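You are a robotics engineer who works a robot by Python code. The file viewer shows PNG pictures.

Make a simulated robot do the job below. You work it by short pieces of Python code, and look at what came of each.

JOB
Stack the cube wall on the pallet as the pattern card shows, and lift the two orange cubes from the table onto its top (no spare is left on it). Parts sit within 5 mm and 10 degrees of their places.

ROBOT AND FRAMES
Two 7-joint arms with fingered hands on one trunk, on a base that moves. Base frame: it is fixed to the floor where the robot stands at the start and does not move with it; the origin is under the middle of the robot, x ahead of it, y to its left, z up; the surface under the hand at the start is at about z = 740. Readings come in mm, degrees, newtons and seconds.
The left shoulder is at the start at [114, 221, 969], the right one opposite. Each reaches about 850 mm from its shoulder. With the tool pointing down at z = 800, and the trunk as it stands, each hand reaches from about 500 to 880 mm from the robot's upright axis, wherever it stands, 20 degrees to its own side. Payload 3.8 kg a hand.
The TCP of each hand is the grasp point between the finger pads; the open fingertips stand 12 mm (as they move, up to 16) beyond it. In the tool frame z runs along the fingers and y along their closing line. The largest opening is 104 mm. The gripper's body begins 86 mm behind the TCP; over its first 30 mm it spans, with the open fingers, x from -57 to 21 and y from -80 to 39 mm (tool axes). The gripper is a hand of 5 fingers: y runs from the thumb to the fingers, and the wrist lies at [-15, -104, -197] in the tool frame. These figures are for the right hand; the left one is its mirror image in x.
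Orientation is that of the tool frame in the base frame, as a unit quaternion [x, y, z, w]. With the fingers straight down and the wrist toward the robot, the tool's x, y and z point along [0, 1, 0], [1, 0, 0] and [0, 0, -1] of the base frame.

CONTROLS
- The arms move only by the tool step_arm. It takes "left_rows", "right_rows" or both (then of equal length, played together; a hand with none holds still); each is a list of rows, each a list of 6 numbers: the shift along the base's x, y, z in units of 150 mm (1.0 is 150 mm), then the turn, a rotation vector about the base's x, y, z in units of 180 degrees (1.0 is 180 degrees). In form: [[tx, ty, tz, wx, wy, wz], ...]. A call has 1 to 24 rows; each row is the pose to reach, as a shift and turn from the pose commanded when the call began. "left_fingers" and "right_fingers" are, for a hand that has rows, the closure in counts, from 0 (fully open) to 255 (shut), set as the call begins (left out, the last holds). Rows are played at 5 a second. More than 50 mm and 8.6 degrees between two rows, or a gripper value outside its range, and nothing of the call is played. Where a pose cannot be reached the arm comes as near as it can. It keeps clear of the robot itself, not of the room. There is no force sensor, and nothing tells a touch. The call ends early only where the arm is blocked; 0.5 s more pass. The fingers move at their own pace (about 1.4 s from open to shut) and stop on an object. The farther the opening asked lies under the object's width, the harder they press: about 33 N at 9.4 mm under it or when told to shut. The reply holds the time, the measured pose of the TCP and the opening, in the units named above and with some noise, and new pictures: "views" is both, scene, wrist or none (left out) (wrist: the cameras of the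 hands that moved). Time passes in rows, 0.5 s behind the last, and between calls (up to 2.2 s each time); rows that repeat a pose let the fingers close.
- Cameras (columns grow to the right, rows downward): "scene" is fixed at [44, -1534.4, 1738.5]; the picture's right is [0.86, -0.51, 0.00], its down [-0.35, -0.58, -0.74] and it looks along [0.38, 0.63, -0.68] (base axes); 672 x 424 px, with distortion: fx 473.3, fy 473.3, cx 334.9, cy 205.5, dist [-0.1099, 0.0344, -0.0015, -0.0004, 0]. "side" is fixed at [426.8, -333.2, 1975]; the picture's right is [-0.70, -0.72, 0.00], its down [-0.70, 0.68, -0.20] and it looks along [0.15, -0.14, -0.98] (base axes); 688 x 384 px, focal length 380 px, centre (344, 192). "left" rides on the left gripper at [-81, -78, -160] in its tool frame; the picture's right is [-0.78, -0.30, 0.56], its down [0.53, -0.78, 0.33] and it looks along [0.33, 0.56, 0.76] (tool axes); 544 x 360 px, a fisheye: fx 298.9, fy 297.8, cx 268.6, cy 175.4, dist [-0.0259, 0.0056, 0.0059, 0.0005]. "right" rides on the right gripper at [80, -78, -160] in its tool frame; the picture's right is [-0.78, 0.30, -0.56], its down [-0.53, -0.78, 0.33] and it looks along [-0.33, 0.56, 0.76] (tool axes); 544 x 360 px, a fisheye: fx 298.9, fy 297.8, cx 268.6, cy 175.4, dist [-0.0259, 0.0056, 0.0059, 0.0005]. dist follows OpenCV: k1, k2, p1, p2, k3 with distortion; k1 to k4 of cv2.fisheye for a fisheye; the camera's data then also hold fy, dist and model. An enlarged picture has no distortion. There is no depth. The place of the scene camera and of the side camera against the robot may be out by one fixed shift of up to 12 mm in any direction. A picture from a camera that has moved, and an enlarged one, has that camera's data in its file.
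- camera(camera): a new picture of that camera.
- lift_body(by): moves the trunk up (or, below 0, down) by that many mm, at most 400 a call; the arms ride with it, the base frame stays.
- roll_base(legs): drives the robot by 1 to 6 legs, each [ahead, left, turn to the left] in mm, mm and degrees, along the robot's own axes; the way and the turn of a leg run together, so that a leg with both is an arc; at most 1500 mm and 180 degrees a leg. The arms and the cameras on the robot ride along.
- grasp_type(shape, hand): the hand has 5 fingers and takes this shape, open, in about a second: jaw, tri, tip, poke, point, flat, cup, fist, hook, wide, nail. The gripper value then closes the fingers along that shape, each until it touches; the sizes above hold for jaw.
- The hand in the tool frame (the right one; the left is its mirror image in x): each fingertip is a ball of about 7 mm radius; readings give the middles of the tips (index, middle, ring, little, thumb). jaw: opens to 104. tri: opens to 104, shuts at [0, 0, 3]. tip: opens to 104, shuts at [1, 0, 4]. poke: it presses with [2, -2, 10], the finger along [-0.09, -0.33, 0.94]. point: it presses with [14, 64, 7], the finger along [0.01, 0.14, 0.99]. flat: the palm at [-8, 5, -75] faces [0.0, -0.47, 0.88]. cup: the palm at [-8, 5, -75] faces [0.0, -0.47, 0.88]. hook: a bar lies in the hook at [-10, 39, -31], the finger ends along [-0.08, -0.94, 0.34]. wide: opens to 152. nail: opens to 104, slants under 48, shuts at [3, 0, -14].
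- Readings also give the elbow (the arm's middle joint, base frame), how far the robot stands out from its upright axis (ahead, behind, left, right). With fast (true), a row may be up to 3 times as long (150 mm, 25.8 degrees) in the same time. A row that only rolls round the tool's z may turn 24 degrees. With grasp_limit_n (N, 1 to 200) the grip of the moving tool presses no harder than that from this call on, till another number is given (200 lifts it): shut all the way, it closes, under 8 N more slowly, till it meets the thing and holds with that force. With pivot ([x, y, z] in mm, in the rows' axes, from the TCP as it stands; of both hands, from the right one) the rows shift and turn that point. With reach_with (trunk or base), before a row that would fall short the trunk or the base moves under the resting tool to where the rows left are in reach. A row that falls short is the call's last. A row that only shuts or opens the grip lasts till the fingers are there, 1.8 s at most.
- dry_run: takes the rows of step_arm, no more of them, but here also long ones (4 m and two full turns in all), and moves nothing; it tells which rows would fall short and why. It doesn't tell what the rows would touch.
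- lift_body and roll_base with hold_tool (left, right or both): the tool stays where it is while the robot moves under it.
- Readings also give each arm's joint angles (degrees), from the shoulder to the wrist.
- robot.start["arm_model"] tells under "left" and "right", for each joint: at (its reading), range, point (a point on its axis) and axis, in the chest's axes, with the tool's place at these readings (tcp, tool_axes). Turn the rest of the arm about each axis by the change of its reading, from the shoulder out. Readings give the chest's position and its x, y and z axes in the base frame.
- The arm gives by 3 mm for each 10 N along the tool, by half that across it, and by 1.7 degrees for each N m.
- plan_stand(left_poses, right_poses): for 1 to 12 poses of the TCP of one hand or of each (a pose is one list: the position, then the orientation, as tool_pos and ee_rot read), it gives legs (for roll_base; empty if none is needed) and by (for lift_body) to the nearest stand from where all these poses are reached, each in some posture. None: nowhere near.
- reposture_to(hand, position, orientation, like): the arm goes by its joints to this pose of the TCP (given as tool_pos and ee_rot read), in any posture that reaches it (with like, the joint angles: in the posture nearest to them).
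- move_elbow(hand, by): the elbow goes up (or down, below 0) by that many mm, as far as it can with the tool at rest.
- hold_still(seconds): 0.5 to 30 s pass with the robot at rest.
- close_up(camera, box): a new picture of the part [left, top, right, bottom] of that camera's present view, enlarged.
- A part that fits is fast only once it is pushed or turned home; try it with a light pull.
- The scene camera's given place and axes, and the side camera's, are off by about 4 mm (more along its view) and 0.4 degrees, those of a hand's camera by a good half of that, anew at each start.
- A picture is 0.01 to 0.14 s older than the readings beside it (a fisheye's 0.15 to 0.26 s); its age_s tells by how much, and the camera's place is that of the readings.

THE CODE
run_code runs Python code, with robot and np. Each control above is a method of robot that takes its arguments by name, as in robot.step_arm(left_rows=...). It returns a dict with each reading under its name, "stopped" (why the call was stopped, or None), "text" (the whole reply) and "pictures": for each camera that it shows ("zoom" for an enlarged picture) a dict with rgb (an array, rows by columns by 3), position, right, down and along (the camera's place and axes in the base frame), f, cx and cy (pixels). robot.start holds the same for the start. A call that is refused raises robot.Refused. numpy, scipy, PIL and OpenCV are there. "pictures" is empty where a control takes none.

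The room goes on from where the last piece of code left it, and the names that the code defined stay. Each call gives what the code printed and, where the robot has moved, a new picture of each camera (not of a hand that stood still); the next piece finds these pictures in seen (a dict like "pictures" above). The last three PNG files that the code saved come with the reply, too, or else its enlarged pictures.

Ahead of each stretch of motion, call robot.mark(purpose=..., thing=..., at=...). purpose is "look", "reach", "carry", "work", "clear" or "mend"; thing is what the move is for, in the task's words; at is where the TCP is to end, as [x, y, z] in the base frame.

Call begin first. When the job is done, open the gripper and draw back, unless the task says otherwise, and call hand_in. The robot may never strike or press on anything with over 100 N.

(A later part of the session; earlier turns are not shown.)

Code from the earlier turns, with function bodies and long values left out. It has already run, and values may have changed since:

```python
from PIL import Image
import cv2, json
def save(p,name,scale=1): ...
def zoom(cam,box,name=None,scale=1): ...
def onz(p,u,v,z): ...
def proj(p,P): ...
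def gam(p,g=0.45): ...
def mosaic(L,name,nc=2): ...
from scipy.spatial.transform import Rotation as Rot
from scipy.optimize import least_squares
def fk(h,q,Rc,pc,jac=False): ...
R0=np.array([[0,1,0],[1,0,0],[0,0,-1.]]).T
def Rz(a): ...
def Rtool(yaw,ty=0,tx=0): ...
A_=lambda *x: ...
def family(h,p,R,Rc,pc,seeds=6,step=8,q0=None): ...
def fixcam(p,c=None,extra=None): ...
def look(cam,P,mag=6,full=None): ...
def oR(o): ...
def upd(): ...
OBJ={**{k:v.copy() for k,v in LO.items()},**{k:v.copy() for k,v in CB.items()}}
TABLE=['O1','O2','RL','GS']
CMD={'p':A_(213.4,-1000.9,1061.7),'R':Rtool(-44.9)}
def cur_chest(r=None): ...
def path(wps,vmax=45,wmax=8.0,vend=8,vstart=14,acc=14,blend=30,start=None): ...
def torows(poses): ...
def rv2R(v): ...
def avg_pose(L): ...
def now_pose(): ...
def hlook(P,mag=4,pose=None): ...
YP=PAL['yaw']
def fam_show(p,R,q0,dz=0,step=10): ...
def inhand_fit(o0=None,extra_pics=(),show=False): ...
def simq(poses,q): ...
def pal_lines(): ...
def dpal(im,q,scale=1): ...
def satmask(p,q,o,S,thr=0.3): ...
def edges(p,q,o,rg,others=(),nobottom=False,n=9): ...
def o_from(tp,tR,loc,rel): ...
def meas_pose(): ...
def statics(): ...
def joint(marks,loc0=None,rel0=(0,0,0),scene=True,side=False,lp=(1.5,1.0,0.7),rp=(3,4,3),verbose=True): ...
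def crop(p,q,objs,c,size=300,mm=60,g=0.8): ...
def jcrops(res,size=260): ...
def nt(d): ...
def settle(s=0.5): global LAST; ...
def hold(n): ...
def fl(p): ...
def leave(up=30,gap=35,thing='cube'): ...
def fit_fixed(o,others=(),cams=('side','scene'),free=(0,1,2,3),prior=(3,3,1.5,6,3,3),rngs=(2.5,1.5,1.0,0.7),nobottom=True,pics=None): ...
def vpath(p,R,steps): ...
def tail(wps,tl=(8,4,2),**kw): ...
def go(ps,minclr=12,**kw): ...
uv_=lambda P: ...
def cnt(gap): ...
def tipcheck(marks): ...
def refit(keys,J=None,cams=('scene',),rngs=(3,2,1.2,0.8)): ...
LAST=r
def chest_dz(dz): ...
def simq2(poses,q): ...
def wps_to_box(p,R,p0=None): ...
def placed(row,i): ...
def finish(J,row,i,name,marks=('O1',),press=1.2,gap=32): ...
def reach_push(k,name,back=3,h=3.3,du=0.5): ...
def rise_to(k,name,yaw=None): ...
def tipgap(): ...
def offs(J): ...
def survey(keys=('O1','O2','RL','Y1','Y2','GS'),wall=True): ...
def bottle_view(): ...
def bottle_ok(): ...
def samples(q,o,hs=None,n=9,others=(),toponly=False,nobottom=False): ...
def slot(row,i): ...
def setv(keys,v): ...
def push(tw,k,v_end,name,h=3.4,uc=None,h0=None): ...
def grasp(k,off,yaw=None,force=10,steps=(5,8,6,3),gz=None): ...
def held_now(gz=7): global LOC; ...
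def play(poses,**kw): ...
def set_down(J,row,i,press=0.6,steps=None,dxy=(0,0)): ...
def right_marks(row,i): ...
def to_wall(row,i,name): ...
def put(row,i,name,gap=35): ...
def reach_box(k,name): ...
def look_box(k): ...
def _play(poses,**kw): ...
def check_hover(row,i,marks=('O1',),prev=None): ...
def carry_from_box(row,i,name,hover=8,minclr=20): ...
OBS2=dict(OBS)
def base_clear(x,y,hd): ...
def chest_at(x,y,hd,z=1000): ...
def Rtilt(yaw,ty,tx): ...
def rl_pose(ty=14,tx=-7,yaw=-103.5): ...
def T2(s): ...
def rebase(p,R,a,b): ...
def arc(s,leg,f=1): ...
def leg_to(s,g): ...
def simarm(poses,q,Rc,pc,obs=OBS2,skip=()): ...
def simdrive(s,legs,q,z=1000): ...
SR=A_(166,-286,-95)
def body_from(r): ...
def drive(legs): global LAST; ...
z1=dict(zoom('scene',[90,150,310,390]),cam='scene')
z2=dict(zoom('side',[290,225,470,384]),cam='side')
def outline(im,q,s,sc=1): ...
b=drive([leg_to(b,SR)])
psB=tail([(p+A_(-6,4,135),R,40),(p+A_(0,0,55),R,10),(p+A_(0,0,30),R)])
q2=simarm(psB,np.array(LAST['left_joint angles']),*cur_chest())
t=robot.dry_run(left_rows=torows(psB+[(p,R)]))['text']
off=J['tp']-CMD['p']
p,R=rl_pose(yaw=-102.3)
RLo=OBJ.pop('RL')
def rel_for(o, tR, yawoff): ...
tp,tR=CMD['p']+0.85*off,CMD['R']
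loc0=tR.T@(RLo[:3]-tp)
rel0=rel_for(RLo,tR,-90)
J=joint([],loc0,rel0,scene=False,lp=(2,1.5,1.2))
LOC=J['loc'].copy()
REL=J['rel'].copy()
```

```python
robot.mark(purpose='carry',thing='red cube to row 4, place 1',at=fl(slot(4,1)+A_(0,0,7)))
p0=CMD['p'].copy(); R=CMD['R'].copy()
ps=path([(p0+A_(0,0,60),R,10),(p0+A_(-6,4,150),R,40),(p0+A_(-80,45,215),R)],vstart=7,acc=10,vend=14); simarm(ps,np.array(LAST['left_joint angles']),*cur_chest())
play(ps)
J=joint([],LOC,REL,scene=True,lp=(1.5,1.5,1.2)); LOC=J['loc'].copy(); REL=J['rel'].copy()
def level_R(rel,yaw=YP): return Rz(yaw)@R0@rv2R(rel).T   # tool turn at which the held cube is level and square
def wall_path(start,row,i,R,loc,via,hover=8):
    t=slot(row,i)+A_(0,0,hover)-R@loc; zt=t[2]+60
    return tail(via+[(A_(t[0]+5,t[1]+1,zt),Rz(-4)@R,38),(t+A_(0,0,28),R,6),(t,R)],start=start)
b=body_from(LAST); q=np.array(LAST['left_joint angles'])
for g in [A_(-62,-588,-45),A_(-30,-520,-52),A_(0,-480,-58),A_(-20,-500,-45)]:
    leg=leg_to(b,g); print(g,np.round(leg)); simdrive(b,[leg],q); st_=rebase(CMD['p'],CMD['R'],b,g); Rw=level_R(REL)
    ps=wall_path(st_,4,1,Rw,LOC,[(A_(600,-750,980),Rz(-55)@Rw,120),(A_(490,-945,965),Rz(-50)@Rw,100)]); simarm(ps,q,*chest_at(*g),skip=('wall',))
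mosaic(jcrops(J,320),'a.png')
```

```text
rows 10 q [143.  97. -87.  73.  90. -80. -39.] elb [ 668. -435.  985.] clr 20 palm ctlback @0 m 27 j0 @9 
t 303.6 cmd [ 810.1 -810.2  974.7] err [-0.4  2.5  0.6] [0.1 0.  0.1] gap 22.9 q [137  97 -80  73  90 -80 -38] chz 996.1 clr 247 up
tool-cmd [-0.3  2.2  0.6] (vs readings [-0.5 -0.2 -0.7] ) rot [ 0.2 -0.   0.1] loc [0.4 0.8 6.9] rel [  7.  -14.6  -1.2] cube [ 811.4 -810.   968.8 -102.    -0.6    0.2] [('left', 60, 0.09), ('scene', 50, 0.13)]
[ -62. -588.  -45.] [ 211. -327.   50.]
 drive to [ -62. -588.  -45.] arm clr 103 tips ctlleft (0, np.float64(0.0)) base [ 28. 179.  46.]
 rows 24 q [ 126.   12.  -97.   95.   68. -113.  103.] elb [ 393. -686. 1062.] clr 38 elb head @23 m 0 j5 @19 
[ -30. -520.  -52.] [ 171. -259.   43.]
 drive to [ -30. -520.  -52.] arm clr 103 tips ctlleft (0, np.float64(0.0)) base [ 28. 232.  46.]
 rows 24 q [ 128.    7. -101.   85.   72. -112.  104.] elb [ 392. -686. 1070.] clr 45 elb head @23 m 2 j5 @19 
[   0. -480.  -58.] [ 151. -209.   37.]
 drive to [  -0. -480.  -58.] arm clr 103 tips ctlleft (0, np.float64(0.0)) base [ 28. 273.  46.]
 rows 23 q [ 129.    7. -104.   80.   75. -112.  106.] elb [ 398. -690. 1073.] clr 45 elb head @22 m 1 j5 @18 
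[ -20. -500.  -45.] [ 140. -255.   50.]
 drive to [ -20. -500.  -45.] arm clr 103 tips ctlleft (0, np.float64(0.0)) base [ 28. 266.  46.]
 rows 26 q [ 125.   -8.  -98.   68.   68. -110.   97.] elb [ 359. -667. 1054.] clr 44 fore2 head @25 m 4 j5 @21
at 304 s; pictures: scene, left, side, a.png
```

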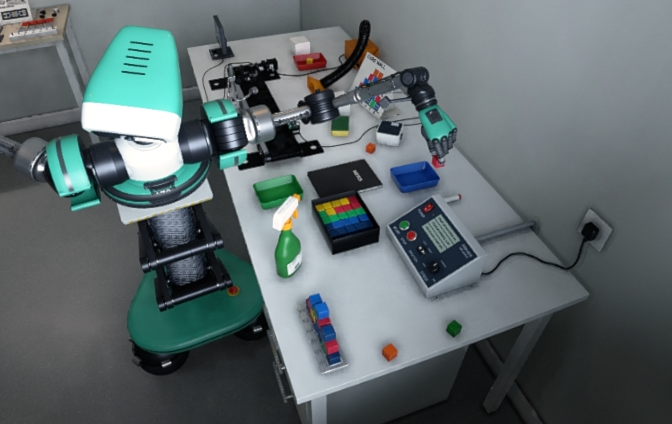

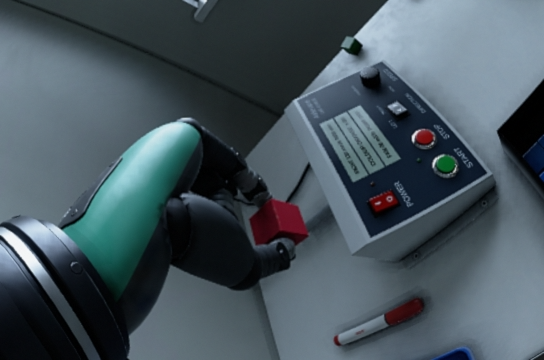

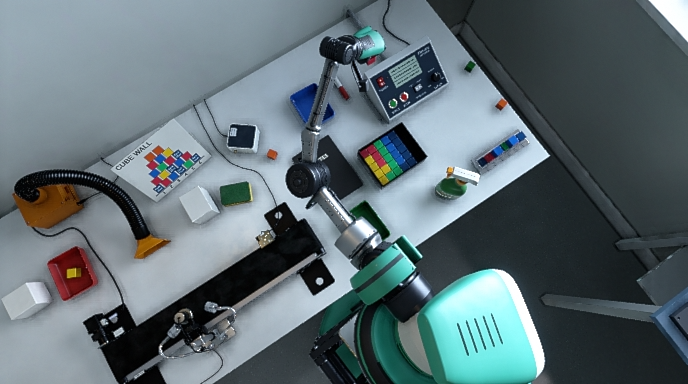

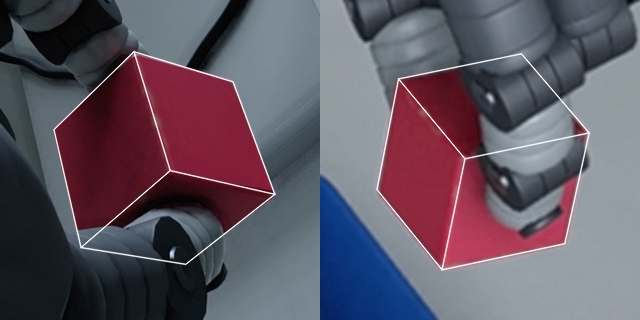

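```python
b=drive([leg_to(b,A_(-40,-540,-50))])
q=np.array(LAST['left_joint angles']); Rw=level_R(REL); Rc,pc=cur_chest(); print(CMD['p'],q)
for via in [[(A_(600,-750,980),Rz(-55)@Rw,120),(A_(490,-945,965),Rz(-50)@Rw,100)],[(A_(640,-750,980),Rz(-70)@Rw,120),(A_(490,-965,975),Rz(-80)@Rw,100)],[(A_(540,-960,975),Rz(-75)@Rw,130)],[(A_(560,-960,975),Rz(-60)@Rw,130)]]:
    ps=wall_path(None,4,1,Rw,LOC,via); simarm(ps,q,Rc,pc,skip=('wall',))
F=family('left',CMD['p'],CMD['R'],Rc,pc,seeds=1,step=12,q0=q)
for q_ in sorted(F,key=lambda x:x[0]):
    if q_[0]>q[0]-1: print(q_.round(),fk('left',q_,Rc,pc)[2][3].round()); simarm(ps,q_,Rc,pc,skip=('wall',))
Image.new('RGB',(8,8)).save('a.png')
```

```text
base [-29.6, -547.7, -48.3] body [ -27.8 -543.1  -48. ] clear (68, 226, 103) tool [ 792.1 -424.3  975. ] rode [ 793.5 -426.7  974.7] dyaw -0.19 stopped None
[ 792.5 -424.9  974.7] [137.   96.9 -79.9  72.7  90.3 -80.3 -38.6]
 rows 24 q [ 130.    5. -102.   87.   74. -111.  105.] elb [ 392. -687. 1075.] clr 50 elb head @23 m 3 j5 @19 
 rows 28 q [ 131.    4. -102.   87.   75. -110.  105.] elb [ 391. -686. 1078.] clr 52 elb head @27 m 3 j5 @23 
 rows 27 q [ 129.    5. -100.   87.   73. -112.  105.] elb [ 394. -687. 1069.] clr 44 elb head @26 m 1 j5 @22 
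 rows 25 q [ 131.    4. -103.   87.   76. -110.  105.] elb [ 390. -686. 1080.] clr 55 elb head @24 m 4 j5 @20 
[137.  97. -80.  73.  90. -80. -39.] [ 422. -274.  983.]
 rows 25 q [ 131.    4. -103.   87.   76. -110.  105.] elb [ 390. -686. 1080.] clr 55 elb head @24 m 4 j5 @20 
[146.  97. -88.  73.  89. -81. -39.] [ 424. -276.  979.]
 rows 25 q [ 132.    4. -104.   87.   77. -109.  106.] elb [ 388. -686. 1084.] clr 59 elb head @24 m 4 j5 @20 
[155.  97. -95.  73.  88. -82. -39.] [ 426. -278.  975.]
 rows 25 q [ 138.    2. -110.   87.   83. -104.  107.] elb [ 375. -683. 1109.] clr 85 fore2 head @24 m 10 j5 @20 
[ 164.   97. -103.   73.   86.  -83.  -39.] [ 428. -281.  971.]
 rows 25 q [ 144.   -0. -116.   87.   90.  -98.  107.] elb [ 358. -681. 1131.] clr 103 fore2 head @24 m 6 j0 @0
at 306 s; pictures: scene, right, left, side, a.png
```

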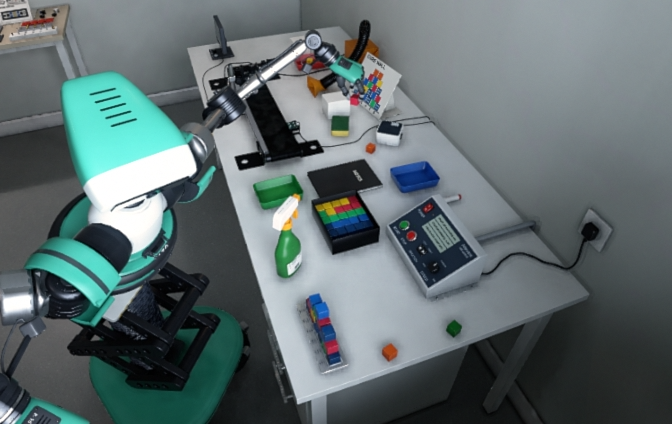

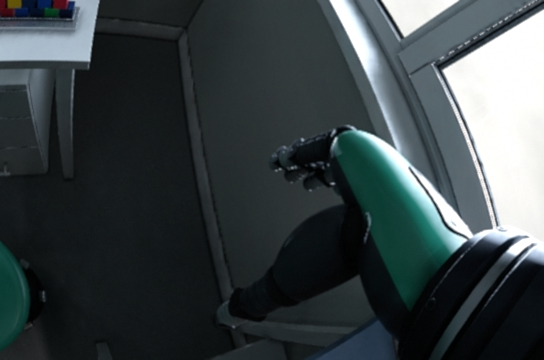

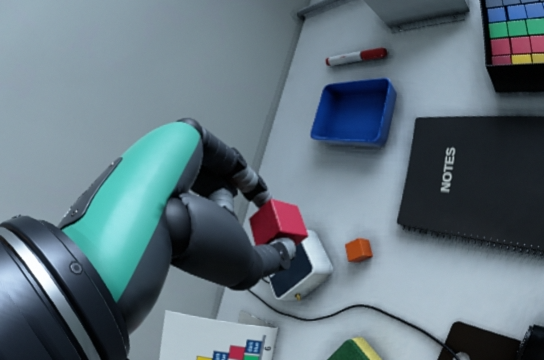

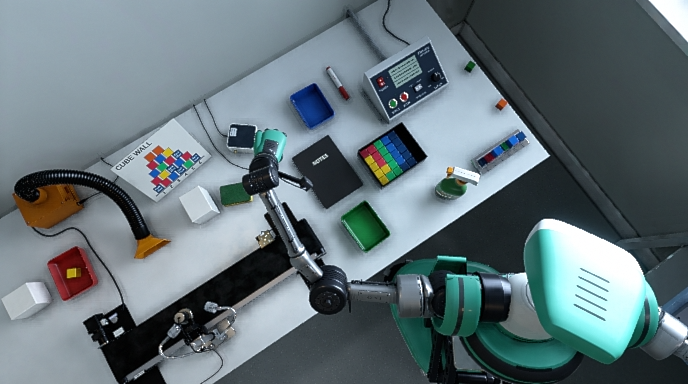

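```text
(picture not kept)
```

```python
ps=wall_path(None,4,1,Rw,LOC,[(A_(560,-950,975),Rz(-60)@Rw,130)],hover=32); simarm(ps,q,Rc,pc,skip=('wall',))
t=robot.dry_run(left_rows=torows(ps[-24:]))['text'][:200]; print(t)
play(ps)
def check2(row,i,J=None):
    J=joint(list(right_marks(row,i)),LOC if J is None else J['loc'],REL if J is None else J['rel'],lp=(1.5,1.0,1.2),verbose=False)
    print('  cube - slot',nt(J['o'][:3]-slot(row,i)),'yaw %.1f'%(J['o'][3]-YP),'tilt',J['o'][4:],'tool-cmd',J['tp']-CMD['p'],'rel',J['rel'],[x[:2] for x in J['info']]); return J
J=check2(4,1)
mosaic(jcrops(J)[-3:],'a.png',4)
```

```text
rows 25 q [ 134.    4. -102.   86.   77. -111.  103.] elb [ 387. -683. 1092.] clr 68 elb head @24 m 3 j5 @20 
every row is in reach
left fingertips at the last pose, as now bent (base frame): [[368.0, -963.0, 880.0], [340.0, -965.0, 941.0], [339.0, -950.0, 950.0], [340.0, -939.0, 958.0], [334.0, -956.0, 877.0
t 307.2 cmd [ 787.  -437.2  974.7] err [-0.2 -1.8  0.9] [ 0.1  0.2 -0.1] gap 23.0 q [136  97 -80  75  90 -80 -37] chz 995.5 clr 259 up
t 312.4 cmd [ 351.  -959.   881.9] err [-1.3 -2.2 -0.6] [-0.2 -0.  -0.2] gap 23.0 q [ 140    3 -108   86   84 -105  104] chz 995.6 clr 96 elb
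  cube - slot [-0.2 -1.3 31.6] yaw -2.3 tilt [ 0.3 -3.1] tool-cmd [-0.3 -1.3 -0.8] rel [  3.7 -14.5   0.6] [('O1', 57), ('GS', 52), ('4.2', 42), ('3.4', 29), ('left', 55), ('scene', 41)]
at 312 s; pictures: scene, left, side, a.png
```

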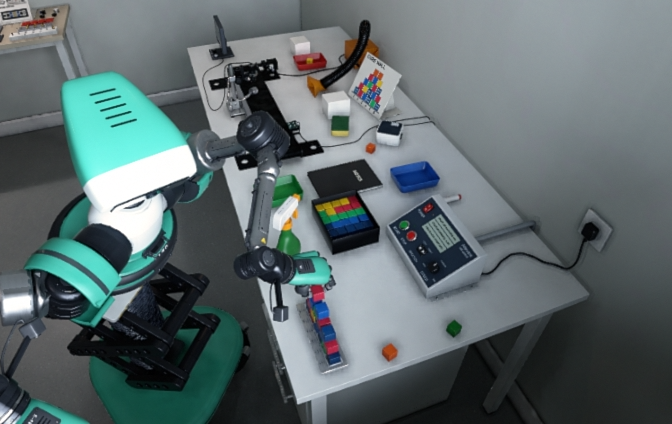

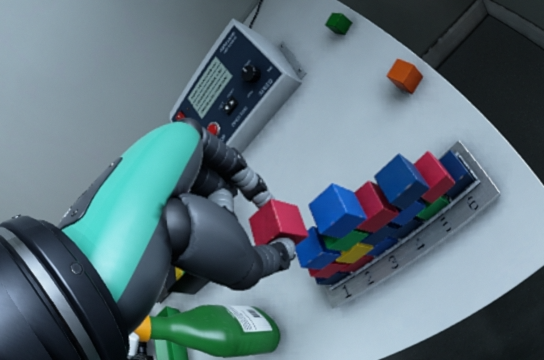

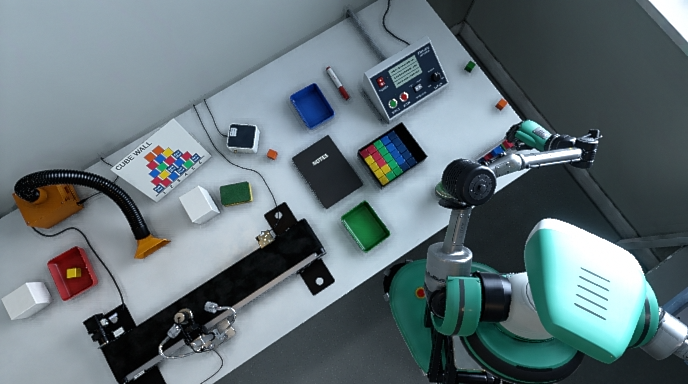

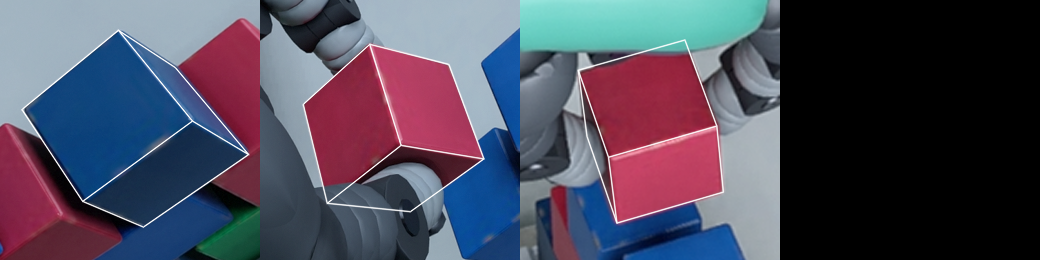

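```python
def approach(J,row,i,above,steps,gain=0.75,press=0):
    s=slot(row,i)+A_(0,0,above); o=J['o']; dR=Rot.from_rotvec(gain*Rot.from_matrix(Rz(YP)@oR(o).T).as_rotvec()).as_matrix()
    arm=J['tR']@J['loc']; err=J['tp']-CMD['p']; p=CMD['p']+(s-o[:3])+(arm-dR@arm)-A_(0,0,press)+0.3*err*A_(1,1,0)
    return play(vpath(p,dR@CMD['R'],steps))
approach(J,4,1,6,(3,7,8,5,2)); J=check2(4,1,J)
e=nt(J['o'][:3]-slot(4,1))
if np.abs(e[:2]).max()<2.5:
    approach(J,4,1,0,(2,2.5,1.6,0.8),press=0.8,gain=0.6); J=check2(4,1,J)
mosaic(jcrops(J)[-3:],'a.png',4)
```

```text
t 313.8 cmd [ 351.7 -958.2  856.3] err [-1.6 -0.9  0.5] [0.  0.  0.4] gap 23.0 q [ 137    3 -109   85   84 -104  107] chz 995.6 clr 80 elb
  cube - slot [-0.9 -1.   7.4] yaw 0.1 tilt [ 0.2 -0.7] tool-cmd [-1.2 -1.6  0.8] rel [  3.7 -14.3  -0. ] [('O1', 52), ('GS', 59), ('4.2', 47), ('3.4', 36), ('left', 45), ('scene', 28)]
t 315.4 cmd [ 352.5 -957.9  848.2] err [-3.  -1.4 -0.4] [-0.   0.3  0.3] gap 23.0 q [ 136    4 -109   86   84 -104  107] chz 995.6 clr 76 elb
  cube - slot [-1.   0.4 -0.6] yaw 0.5 tilt [ 2.6 -0.2] tool-cmd [-1.8 -0.6  0.9] rel [  3.6 -11.7   0.2] [('O1', 55), ('GS', 64), ('4.2', 49), ('3.4', 38), ('left', 37), ('scene', 32)]
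at 315 s; pictures: scene, left, side, a.png
```

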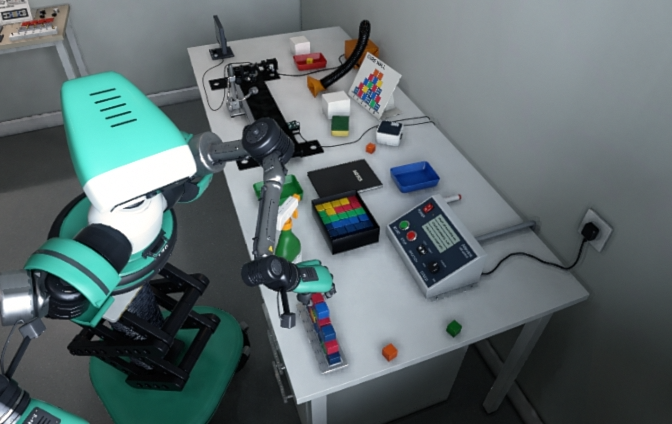

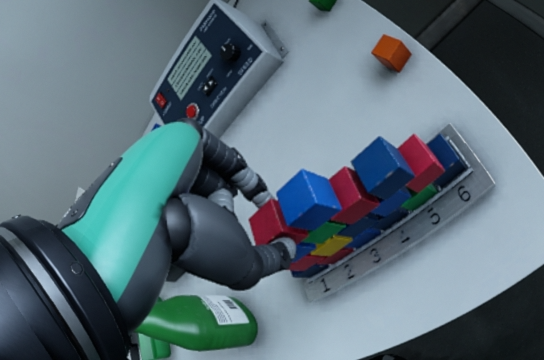

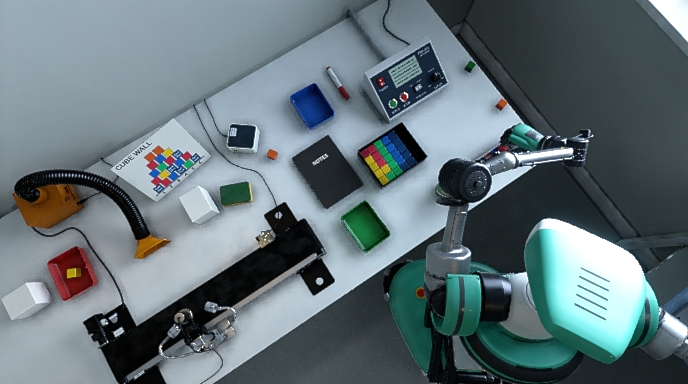

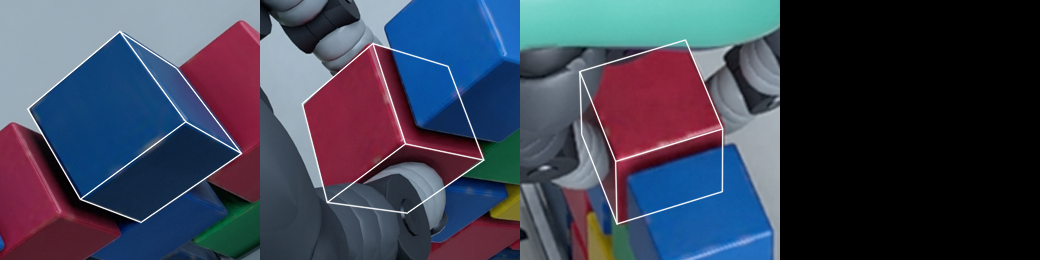

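```python
leave(thing='red cube',gap=36); CMD['gap']=36
C2=fixcam(dict(robot.camera(camera='scene')['pictures']['scene'],cam='scene'))
print('back table',onz(C2,86,96,0),onz(C2,66,34,740),onz(C2,0,52,740))
OBS2['card']=(A_(960,-250,760),A_(1075,-150,950),110)
Y2=OBJ['Y2']; Ry=Rtool(Y2[3]); py=Y2[:3]+A_(0,0,7.5)
b=body_from(LAST); p0=CMD['p'].copy(); Rc,pc=cur_chest()
up=A_(p0[0]+25,p0[1]+25,1030); Rup=Rtool(-30)
psU=path([(p0+A_(0,0,45),CMD['R'],30),(up,Rup)],vstart=14,vend=14); q=simarm(psU,np.array(LAST['left_joint angles']),Rc,pc,skip=('wall',))
for g in [A_(165,170,-48),A_(175,230,-48),A_(190,200,-60)]:
    leg=leg_to(b,g); print(g,np.round(leg)); simdrive(b,[leg],q); st_=rebase(up,Rup,b,g); print(' start',st_[0])
    ps=tail([(A_(780,90,1030),Rz(-8)@Ry,130),(py+A_(-10,-5,150),Ry,70),(py+A_(0,0,50),Ry,10),(py+A_(0,0,27),Ry)],start=st_); q2=simarm(ps,q,*chest_at(*g)); simarm([(py,Ry)],q2,*chest_at(*g))
Image.new('RGB',(8,8)).save('a.png')
```

```text
t 317.7 cmd [ 352.5 -957.9  878.2] err [ 0.  -1.5 -0.6] [-0.1  0.4  0.4] gap 37.9 q [ 139    4 -108   84   86 -105  104] chz 996.3 clr 91 elb
back table [  52.9 2078.6   -0. ] [  63.8 1331.1  740. ] [-274.9 1288.4  740. ]
 rows 7 q [150.  25. -94.  94.  89. -97.  83.] elb [ 427. -575. 1155.] clr 97 elb head @0 m 8 j5 @1 
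[165. 170. -48.] [-402.  623.    0.]
 drive to [165. 170. -48.] arm clr 33 tips head (0, np.float64(0.29)) base [ 68. 224.  50.]
 start [ 571.2 -217.1 1030. ]
 rows 22 q [ 140.   98. -113.   72.   93.  -59.  -15.] elb [615. 438. 968.] clr 31 elb lamp @21 m 16 j0 @8 
 rows 1 q [ 139.   98. -117.   72.   95.  -54.  -16.] elb [614. 439. 967.] clr 31 elb lamp @0 m 30 j2 @0 
[175. 230. -48.] [-440.  670.    0.]
 drive to [175. 230. -48.] arm clr 34 tips head (0, np.float64(0.21)) base [ 68. 224.  51.]
 start [ 581.2 -157.1 1030. ]
 rows 21 q [ 136.   95. -112.   79.   90.  -56.   -4.] elb [635. 488. 977.] clr -20 elb lamp @20 m 18 j0 @6 
 rows 1 q [ 134.   95. -115.   79.   91.  -52.   -5.] elb [635. 488. 976.] clr -20 elb lamp @0 m 32 j2 @0 
[190. 200. -60.] [-476.  616.  -12.]
 drive to [190. 200. -60.] arm clr 33 tips head (0, np.float64(0.29)) base [ 68. 224.  38.]
 start [ 506.8 -263.1 1030. ]
 rows 24 q [ 157.  121. -106.   82.   73.  -75.  -16.] elb [626. 417. 888.] clr 50 elb lamp @18 m 7 j5 @10 
 rows 1 q [ 158.  123. -109.   82.   73.  -72.  -17.] elb [620. 419. 881.] clr 45 fing white @0 m 12 j0 @0
at 318 s; pictures: scene, left, side, a.png
```

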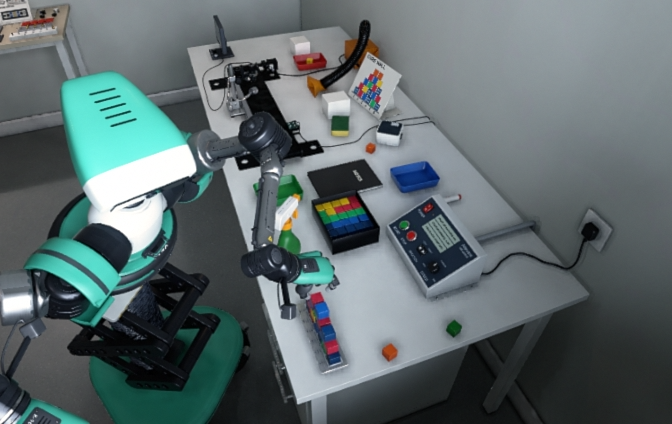

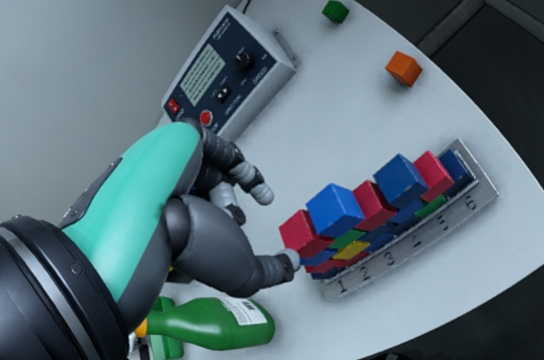

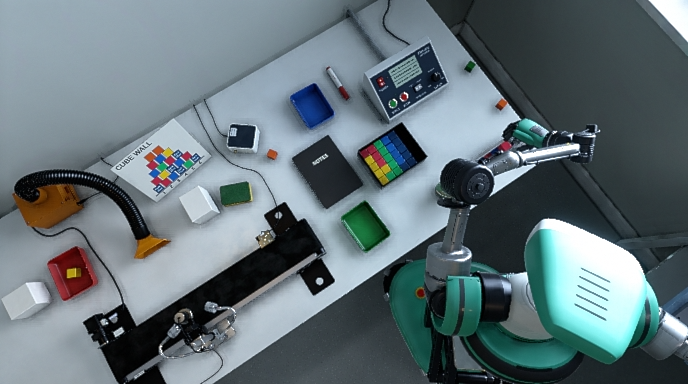

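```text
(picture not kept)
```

```python
import inspect
print(OBS2)
a=robot.camera(camera='scene')['pictures']['scene']['rgb']; b_=robot.camera(camera='side')['pictures']['side']['rgb']
save(a,'a.png'); save(b_,'b.png')
```

```text
(poses, q, Rc, pc, obs={'head': (array([ 419., -731.,  954.]), array([ 350., -770.,  952.]), 20), 'head2': (array([ 350., -770.,  952.]), array([ 347., -771.,  929.]), 18), 'body': (array([ 374., -757.,  764.]), array([ 374., -757.,  854.]), 46), 'neck': (array([ 374., -757.,  854.]), array([ 374., -757.,  944.]), 22), 'ctlback': (array([ 833., -819.,  848.]), array([  783., -1061.,   848.]), 1), 'ctlleft': (array([ 833., -819.,  848.]), array([ 810., -815.,  849.]), 1), 'ctlslope': (array([ 810., -815.,  849.]), array([ 675., -789.,  779.]), 1), 'ctlvert': (array([ 833., -819.,  848.]), array([ 831., -818.,  742.]), 1), 'power': (array([ 790., -845.,  845.]), array([ 770., -841.,  835.]), 8), 'post': (array([561.,  63., 742.]), array([561.,  63., 940.]), 25), 'scope': (array([643.,  53., 850.]), array([643.,  53., 925.]), 30), 'scopearm': (array([561.,  63., 900.]), array([643.,  53., 900.]), 35), 'hose': (array([930.,   0., 790.]), array([1124.,   24., 1000.]), 30), 'hose2': (array([1124.,   24., 1000.]), array([1230.,   40.,  900.]), 30), 'lamp': (array([710., 584., 750.]), array([690., 560., 960.]), 50), 'white': (array([1030.,  395.,  775.]), array([1030.,  395.,  780.]), 52), 'motor': (array([820., 280., 790.]), array([700., 300., 790.]), 35), 'wall': (array([ 353. , -957.3,  843.4]), array([  341.5, -1016.1,   843.4]), 25), 'card': (array([ 960., -250.,  760.]), array([1075., -150.,  950.]), 110)}, skip=())
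{'head': (array([ 419., -731.,  954.]), array([ 350., -770.,  952.]), 20), 'head2': (array([ 350., -770.,  952.]), array([ 347., -771.,  929.]), 18), 'body': (array([ 374., -757.,  764.]), array([ 374., -757.,  854.]), 46), 'neck': (array([ 374., -757.,  854.]), array([ 374., -757.,  944.]), 22), 'ctlback': (array([ 833., -819.,  848.]), array([  783., -1061.,   848.]), 1), 'ctlleft': (array([ 833., -819.,  848.]), array([ 810., -815.,  849.]), 1), 'ctlslope': (array([ 810., -815.,  849.]), array([ 675., -789.,  779.]), 1), 'ctlvert': (array([ 833., -819.,  848.]), array([ 831., -818.,  742.]), 1), 'power': (array([ 790., -845.,  845.]), array([ 770., -841.,  835.]), 8), 'post': (array([561.,  63., 742.]), array([561.,  63., 940.]), 25), 'scope': (array([643.,  53., 850.]), array([643.,  53., 925.]), 30), 'scopearm': (array([561.,  63., 900.]), array([643.,  53., 900.]), 35), 'hose': (array([930.,   0., 790.]), array([1124.,   24., 1000.]), 30), 'hose2': (array([1124.,   24., 1000.]), array([1230.,   40.,  900.]), 30), 'lamp': (array([710., 584., 750.]), array([690., 560., 960.]), 50), 'white': (array([1030.,  395.,  775.]), array([1030.,  395.,  780.]), 52), 'motor': (array([820., 280., 790.]), array([700., 300., 790.]), 35), 'wall': (array([ 353. , -957.3,  843.4]), array([  341.5, -1016.1,   843.4]), 25), 'card': (array([ 960., -250.,  760.]), array([1075., -150.,  950.]), 110)}
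at 318 s; pictures: a.png, b.png
```

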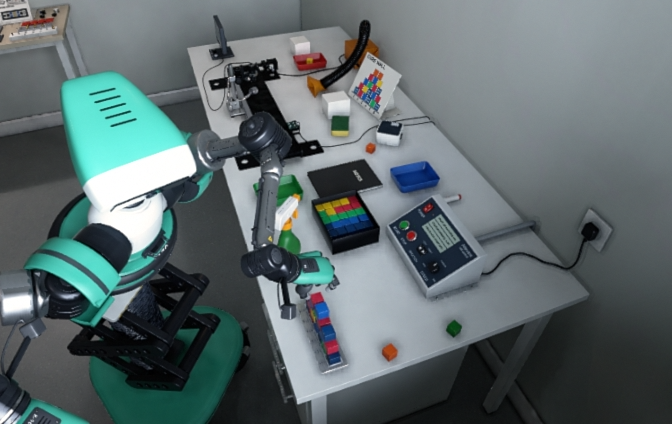

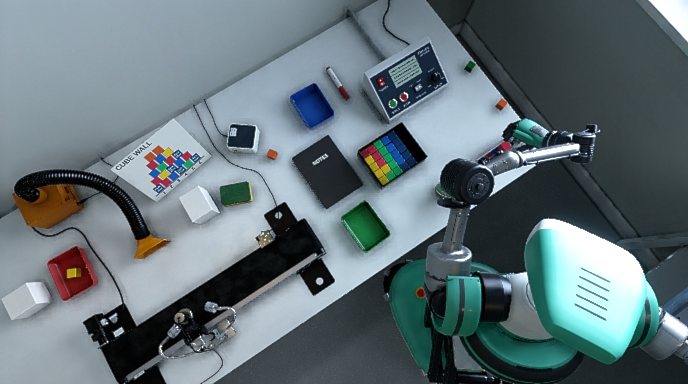

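```python
z1=robot.close_up(camera='side',box=[335,115,450,195])['pictures']['zoom']['rgb']
z2=robot.close_up(camera='scene',box=[290,180,402,260])['pictures']['zoom']['rgb']
z3=robot.close_up(camera='side',box=[10,235,125,315])['pictures']['zoom']['rgb']
z4=robot.close_up(camera='side',box=[100,115,215,205])['pictures']['zoom']['rgb']
print(z1.shape,z2.shape,z3.shape,z4.shape)
save(z1,'a.png'); save(z2,'b.png'); save(z4,'c.png')
```

```text
(384, 688, 3) (422, 672, 3) (384, 688, 3) (384, 688, 3)
at 318 s; pictures: a.png, b.png, c.png
```

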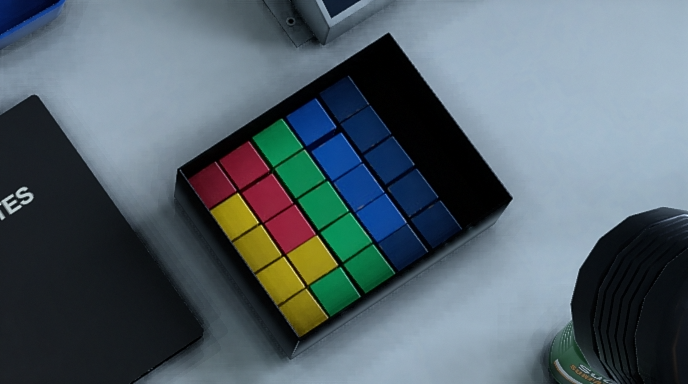

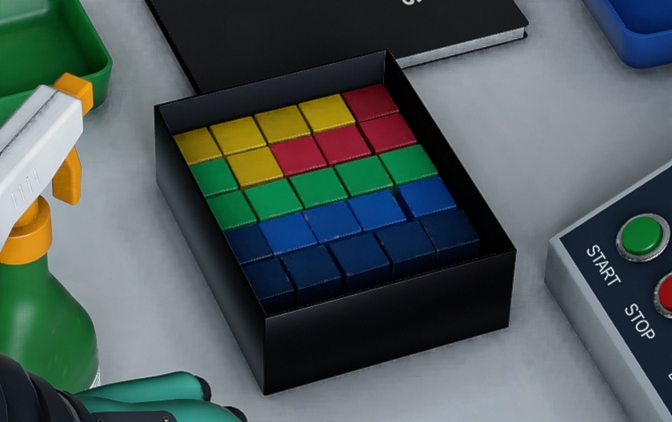

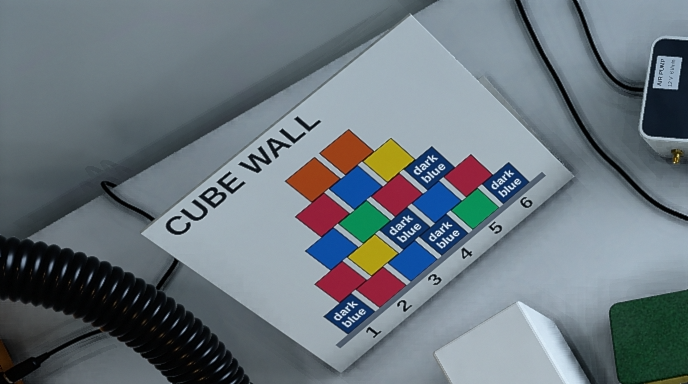

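```python
b=body_from(LAST); print(b, bottle_ok.__name__)
q=np.array(LAST['left_joint angles']); Rc,pc=cur_chest()
print([ (p.round(), ) for p,R in psU], Rup, Ry)
up=A_(380,-930,1045)
psU=path([(CMD['p']+A_(0,0,35),CMD['R'],30),(up,Rup)],vstart=20,vend=14)
print(len(psU))
q1=simarm(psU,q,Rc,pc,skip=('wall',))
for g in [(165,150,-48),(160,140,-48),(155,150,-46),(165,170,-48)]:
    print(g, base_clear(*g))
    s=simdrive(b,[leg_to(b,g)],q1,z=996)
    Rc2,pc2=chest_at(*g,996); p2,R2,_=fk('left',q1,Rc2,pc2)
    ps=tail([(A_(780,90,1030),Rz(-8)@Ry,130),(py+A_(-10,-5,150),Ry,70),(py+A_(0,0,50),Ry,10),(py+A_(0,0,27),Ry)],start=(p2,R2))
    print(' tool',p2); q2=simarm(ps,q1,Rc2,pc2); simarm([(py,Ry)],q2,Rc2,pc2)
```

```text
[ -28.6 -545.6  -48. ] bottle_ok
[(array([ 352., -958.,  890.]),), (array([ 353., -957.,  913.]),), (array([ 358., -953.,  946.]),), (array([ 365., -945.,  976.]),), (array([ 371., -939., 1003.]),), (array([ 375., -935., 1021.]),), (array([ 377., -933., 1030.]),)] [[ 0.5  0.9  0. ]
 [ 0.9 -0.5  0. ]
 [ 0.   0.  -1. ]] [[ 0.6  0.8  0. ]
 [ 0.8 -0.6  0. ]
 [ 0.   0.  -1. ]]
6
 rows 6 q [151.  25. -94.  92.  90. -98.  81.] elb [ 424. -573. 1159.] clr 101 elb head @0 m 9 j5 @0 
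(165, 150, -48) (447, 898, 46)
 drive to [165. 150. -48.] arm clr 42 tips head (0, np.float64(0.29)) base [ 68. 224.  46.]
 tool [ 574.3 -234.8 1043.1]
 rows 22 q [ 143.  100. -113.   71.   93.  -61.  -18.] elb [611. 422. 960.] clr 47 elb lamp @21 m 15 j0 @8 
 rows 1 q [ 141.  100. -116.   71.   95.  -57.  -19.] elb [610. 423. 958.] clr 45 fing white @0 m 29 j0 @0 
(160, 140, -48) (441, 887, 49)
 drive to [160. 140. -48.] arm clr 41 tips head (0, np.float64(0.29)) base [ 68. 224.  49.]
 tool [ 569.3 -244.8 1043.1]
 rows 22 q [ 143.   99. -113.   68.   95.  -61.  -21.] elb [608. 410. 962.] clr 51 fing white @21 m 15 j0 @8 
 rows 1 q [ 141.  100. -117.   68.   97.  -57.  -22.] elb [607. 411. 959.] clr 45 fing white @0 m 29 j0 @0 
(155, 150, -46) (447, 895, 56)
 drive to [155. 150. -46.] arm clr 42 tips head (0, np.float64(0.29)) base [ 68. 224.  56.]
 tool [ 577.4 -220.3 1043.1]
 rows 22 q [ 137.   94. -112.   67.   98.  -58.  -19.] elb [609. 420. 975.] clr 50 elb lamp @12 m 16 j0 @7 
 rows 1 q [ 135.   94. -115.   67.  101.  -54.  -20.] elb [609. 420. 973.] clr 45 fing white @0 m 32 j2 @0 
(165, 170, -48) (465, 916, 50)
 drive to [165. 170. -48.] arm clr 42 tips head (0, np.float64(0.29)) base [ 68. 224.  50.]
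 tool [ 574.3 -214.8 1043.1]
 rows 22 q [ 141.   98. -113.   73.   93.  -60.  -15.] elb [615. 438. 964.] clr 31 elb lamp @21 m 16 j0 @7 
 rows 1 q [ 139.   99. -116.   72.   95.  -55.  -16.] elb [614. 439. 962.] clr 31 elb lamp @0 m 31 j0 @0
at 318 s; pictures: none, as the robot has not moved
```

```python
robot.mark(purpose='reach',thing='yellow cube in the red tray',at=fl(py))
r=play(psU)
g=(160,145,-47); b=body_from(LAST)
cr=placed(4,1)
b=drive([leg_to(b,g)])
q=np.array(LAST['left_joint angles']); Rc,pc=cur_chest()
ps=tail([(A_(780,90,1030),Rz(-8)@Ry,130),(py+A_(-10,-5,150),Ry,70),(py+A_(0,0,50),Ry,10),(py+A_(0,0,27),Ry)])
q2=simarm(ps,q,Rc,pc); simarm([(py,Ry)],q2,Rc,pc)
print(bottle_ok())
survey(wall=False)
mosaic(cr,'a.png')
```

```text
t 319.4 cmd [ 380. -930. 1045.] err [-1.7 -3.2  0.3] [0.  0.2 0. ] gap 37.9 q [150  24 -93  91  89 -98  81] chz 997.4 clr 157 fing
placed 4.1 [-1.4  0.1 -0.4] yaw 1.5 [(27, 0.05), (45, 0.14)]
base [146.5, 142.4, -46.5] body [145.9 147.  -46.6] clear (450, 888, 64) tool [ 562.3 -230.3 1045.4] rode [ 565.8 -227.9 1045. ] dyaw -0.16 stopped None
 rows 22 q [ 135.   93. -112.   63.  101.  -58.  -22.] elb [606. 408. 980.] clr 51 fing white @21 m 17 j5 @0 
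 rows 1 q [ 133.   93. -115.   63.  104.  -53.  -23.] elb [606. 408. 978.] clr 45 fing white @0 m 32 j2 @0 
0.99
O1 shift [-0. -0.] [(32, 0.09), (52, 0.17)] | O2 shift [-0. -0.] [(58, 0.15), (51, 0.24)] | Y2 shift [0.3 0.2] [(43, 0.35), (38, 0.49)] | GS shift [0.1 0.1] [(31, 0.14), (49, 0.1)] |
at 324 s; pictures: scene, right, left, side, a.png
```

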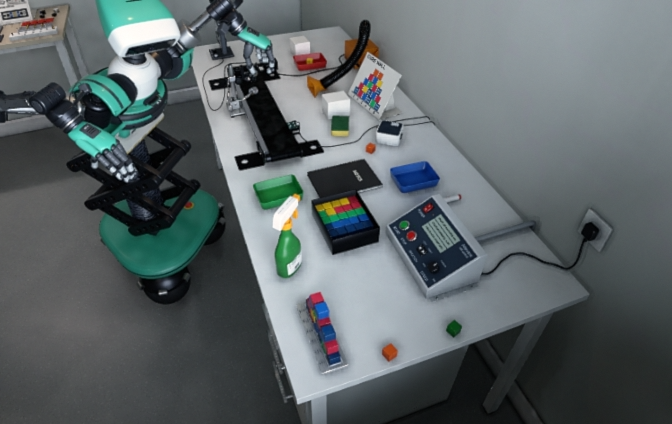

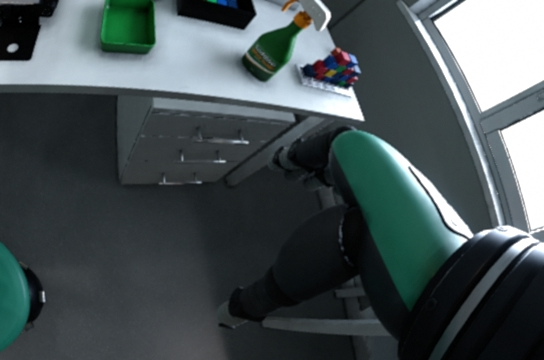

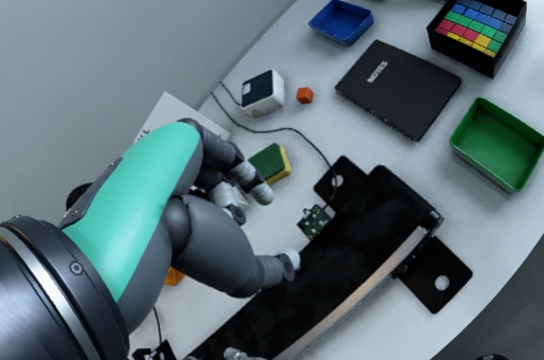

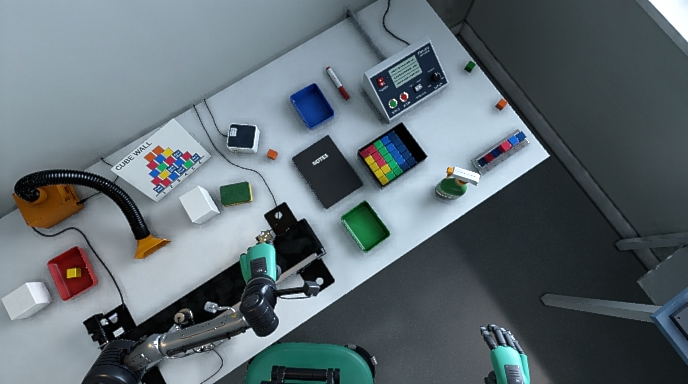

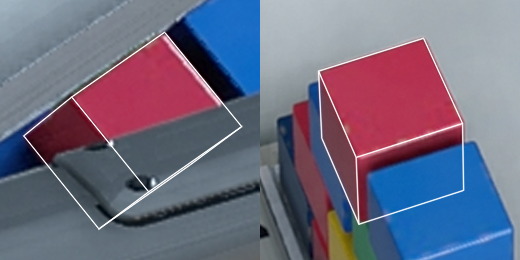

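```python
r=play(ps)
upd()
pics=[hlook(Y2[:3],4.0),look('side',Y2[:3]),look('scene',Y2[:3])]
print('pose',meas_pose()[0],CMD['p'])
o,info,cr=fit_fixed(Y2,pics=pics[:1],free=(0,1,2,3),prior=(4,4,3,6,3,3),rngs=(4,2.5,1.5,1.0,0.7),nobottom=False); print(o,info)
o2,info2,cr2=fit_fixed(o,pics=pics,free=(0,1,2,3),prior=(4,4,3,6,3,3),nobottom=False); print(o2,info2)
mosaic(cr+cr2,'a.png',4); print(tipgap())
```

```text
t 328.8 cmd [1004.4  266.3  795.5] err [-0.2 -1.8  0.5] [-0.1  0.2  0.1] gap 37.9 q [118  92 -96  63 102 -57 -22] chz 998.4 clr 886 up
pose [1004.1  264.8  795.4] [1004.4  266.3  795.5]
[1001.8  267.4  759.   -36. ] [(19, 0.03)]
[1003.2  267.6  756.7  -34.6] [(17, 0.12), (14, 0.19), (22, 0.41)]
(np.float64(35.0), np.float64(0.10000000000000142))
at 329 s; pictures: scene, left, side, a.png
```

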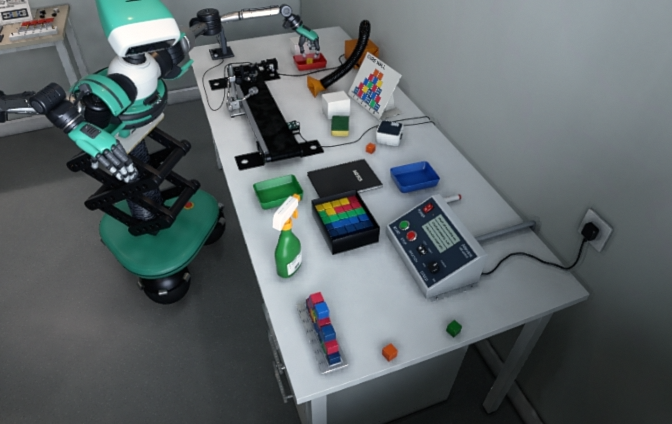

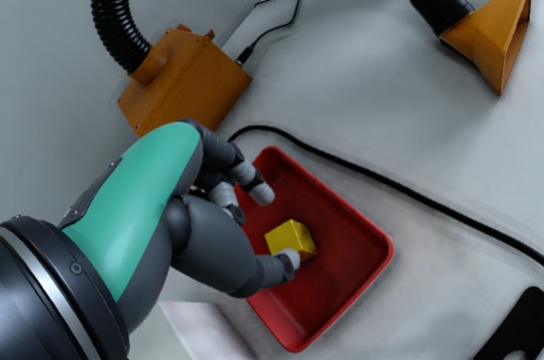

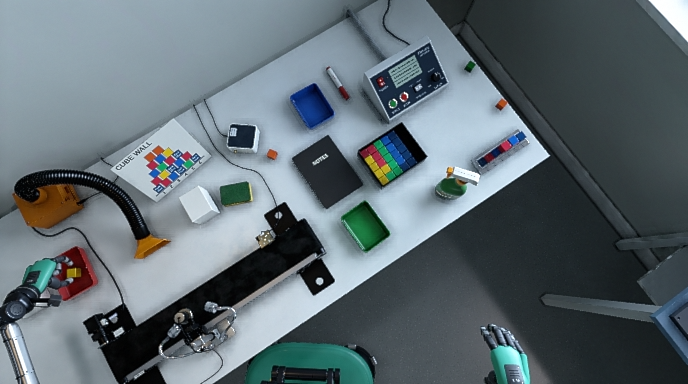

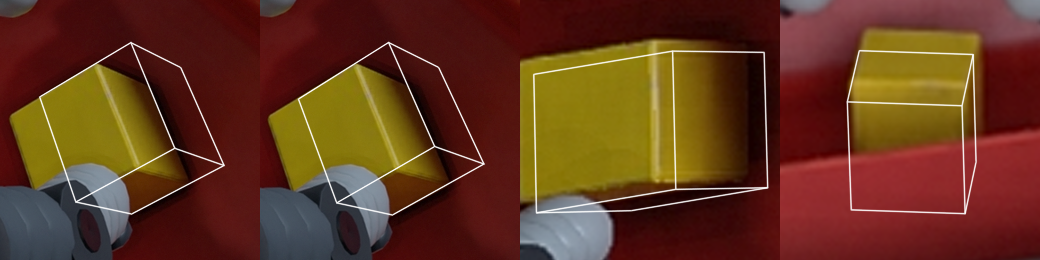

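```python
for p,n in zip(pics,'abc'):
    save(p['rgb'],n+'.png'); print(p['rgb'].shape)
```

```text
(544, 544, 3)
(384, 688, 3)
(422, 672, 3)
at 329 s; pictures: a.png, b.png, c.png
```

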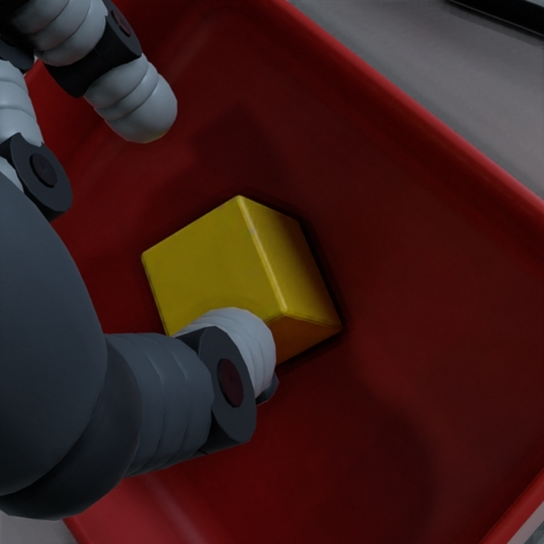

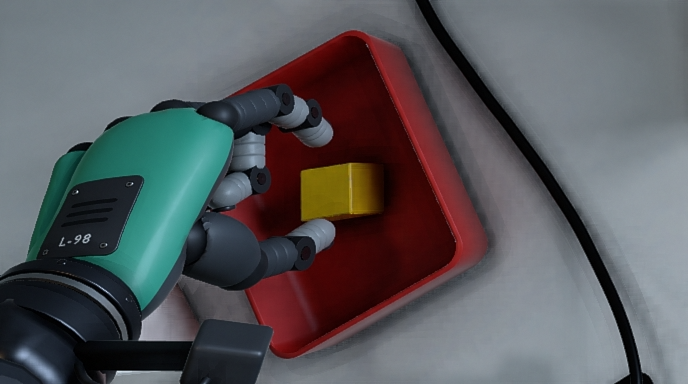

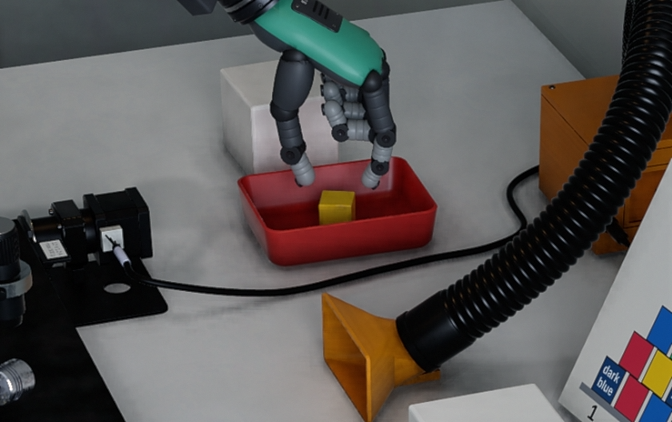

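```python
Qs=[pics[0]['q'],fixcam(pics[1]),fixcam(pics[2])]
clk=[([(140,255),(240,194),(284,316)],[(299,220),(344,328)]),([(301,169.5),(350,163),(351,215),(302,219)],[(384,164),(383,213)]),([(323,191),(355,192),(351,207),(318,205)],[])]
def cor(o,s): return np.array([o[:3]+Rz(o[3])@A_(a*13,b*13,s*13) for a,b in ((1,1),(1,-1),(-1,-1),(-1,1))])
def resid(o,idx):
    out=[]
    for j in idx:
        q=Qs[j]; sc=np.linalg.norm(o[:3]-q['position'])/q['f']
        for s,pts in zip((1,-1),clk[j]):
            U=proj(q,cor(o,s))
            for pt in pts:
                d=U-np.array(pt); out+=list(d[np.argmin(np.linalg.norm(d,axis=1))]*sc)
    return np.array(out)
for idx in ([0],[1,2],[0,1,2],[0,1]):
    x=least_squares(lambda o:resid(o,idx),A_(1006,274,760,-35)); print(idx,x.x,np.abs(x.fun).max())
x=least_squares(lambda o:resid(o,[0]),A_(1006,274,760,-35)).x
o,info,cr=fit_fixed(x,pics=pics[:1],prior=(4,4,3,6,3,3),rngs=(1.5,1.0,0.7),nobottom=False); print(o,info)
o2,info2,cr2=fit_fixed(o,pics=pics,prior=(4,4,3,6,3,3),nobottom=False); print(o2,info2)
mosaic(cr+cr2,'a.png',4)
```

```text
[0] [1010.5  275.8  752.8  -36.1] 0.5730583108141423
[1, 2] [1005.2  267.2  760.1  -36.6] 1.9176401952695543
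[0, 1, 2] [1008.2  272.   755.   -36.3] 4.452323901553266
[0, 1] [1014.8  276.3  742.1  -36.2] 2.870321856086337
[1007.4  274.9  758.3  -35.4] [(47, 0.05)]
[1008.2  274.9  757.5  -34.5] [(39, 0.08), (13, 0.71), (32, 0.2)]
at 329 s; pictures: a.png
```

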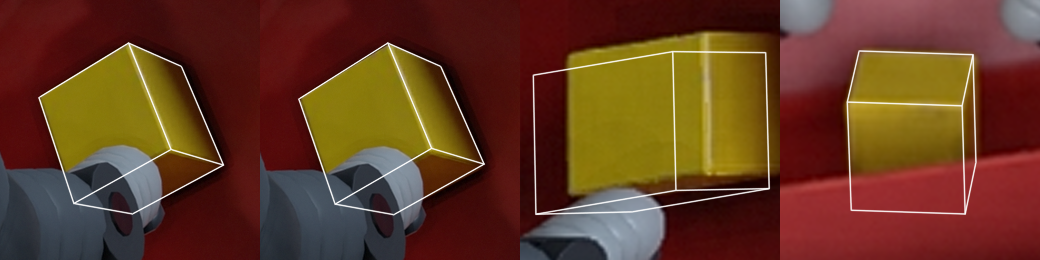

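```python
OBJ['Y2']=A_(1007.8,274.9,757.8,-35.3)
off=0.7*(meas_pose()[0]-CMD['p'])*A_(1,1,0)
robot.mark(purpose='reach',thing='yellow cube in the red tray',at=fl(OBJ['Y2'][:3]+A_(0,0,7)))
grasp('Y2',off,yaw=-35.3,steps=(3,6,9,8,4))
print(CMD,LOC)
```

```text
t 330.4 cmd [1008.   275.9  764.8] err [-1.2 -1.8 -0.1] [-0.1  0.4  0.3] gap 37.9 q [114  92 -98  61 107 -52 -25] chz 998.4 clr 886 up
t 331.7 cmd [1008.   275.9  764.8] err [-1.1 -1.8  0.1] [-0.1  0.4  0.4] gap 24.0 q [114  92 -98  61 107 -52 -25] chz 998.4 clr 886 up
  in hand [0.8 1.  5.9] [0.1 1.1 1.4] [('left', 55, 0.09)]
  tipgap [23.5  1.1]
{'p': array([1008. ,  275.9,  764.8]), 'R': array([[ 0.6,  0.8,  0. ],
       [ 0.8, -0.6,  0. ],
       [ 0. ,  0. , -1. ]]), 'gap': 0} [0.8 1.  5.9]
at 332 s; pictures: scene, left, side, 962_zoom.png
```

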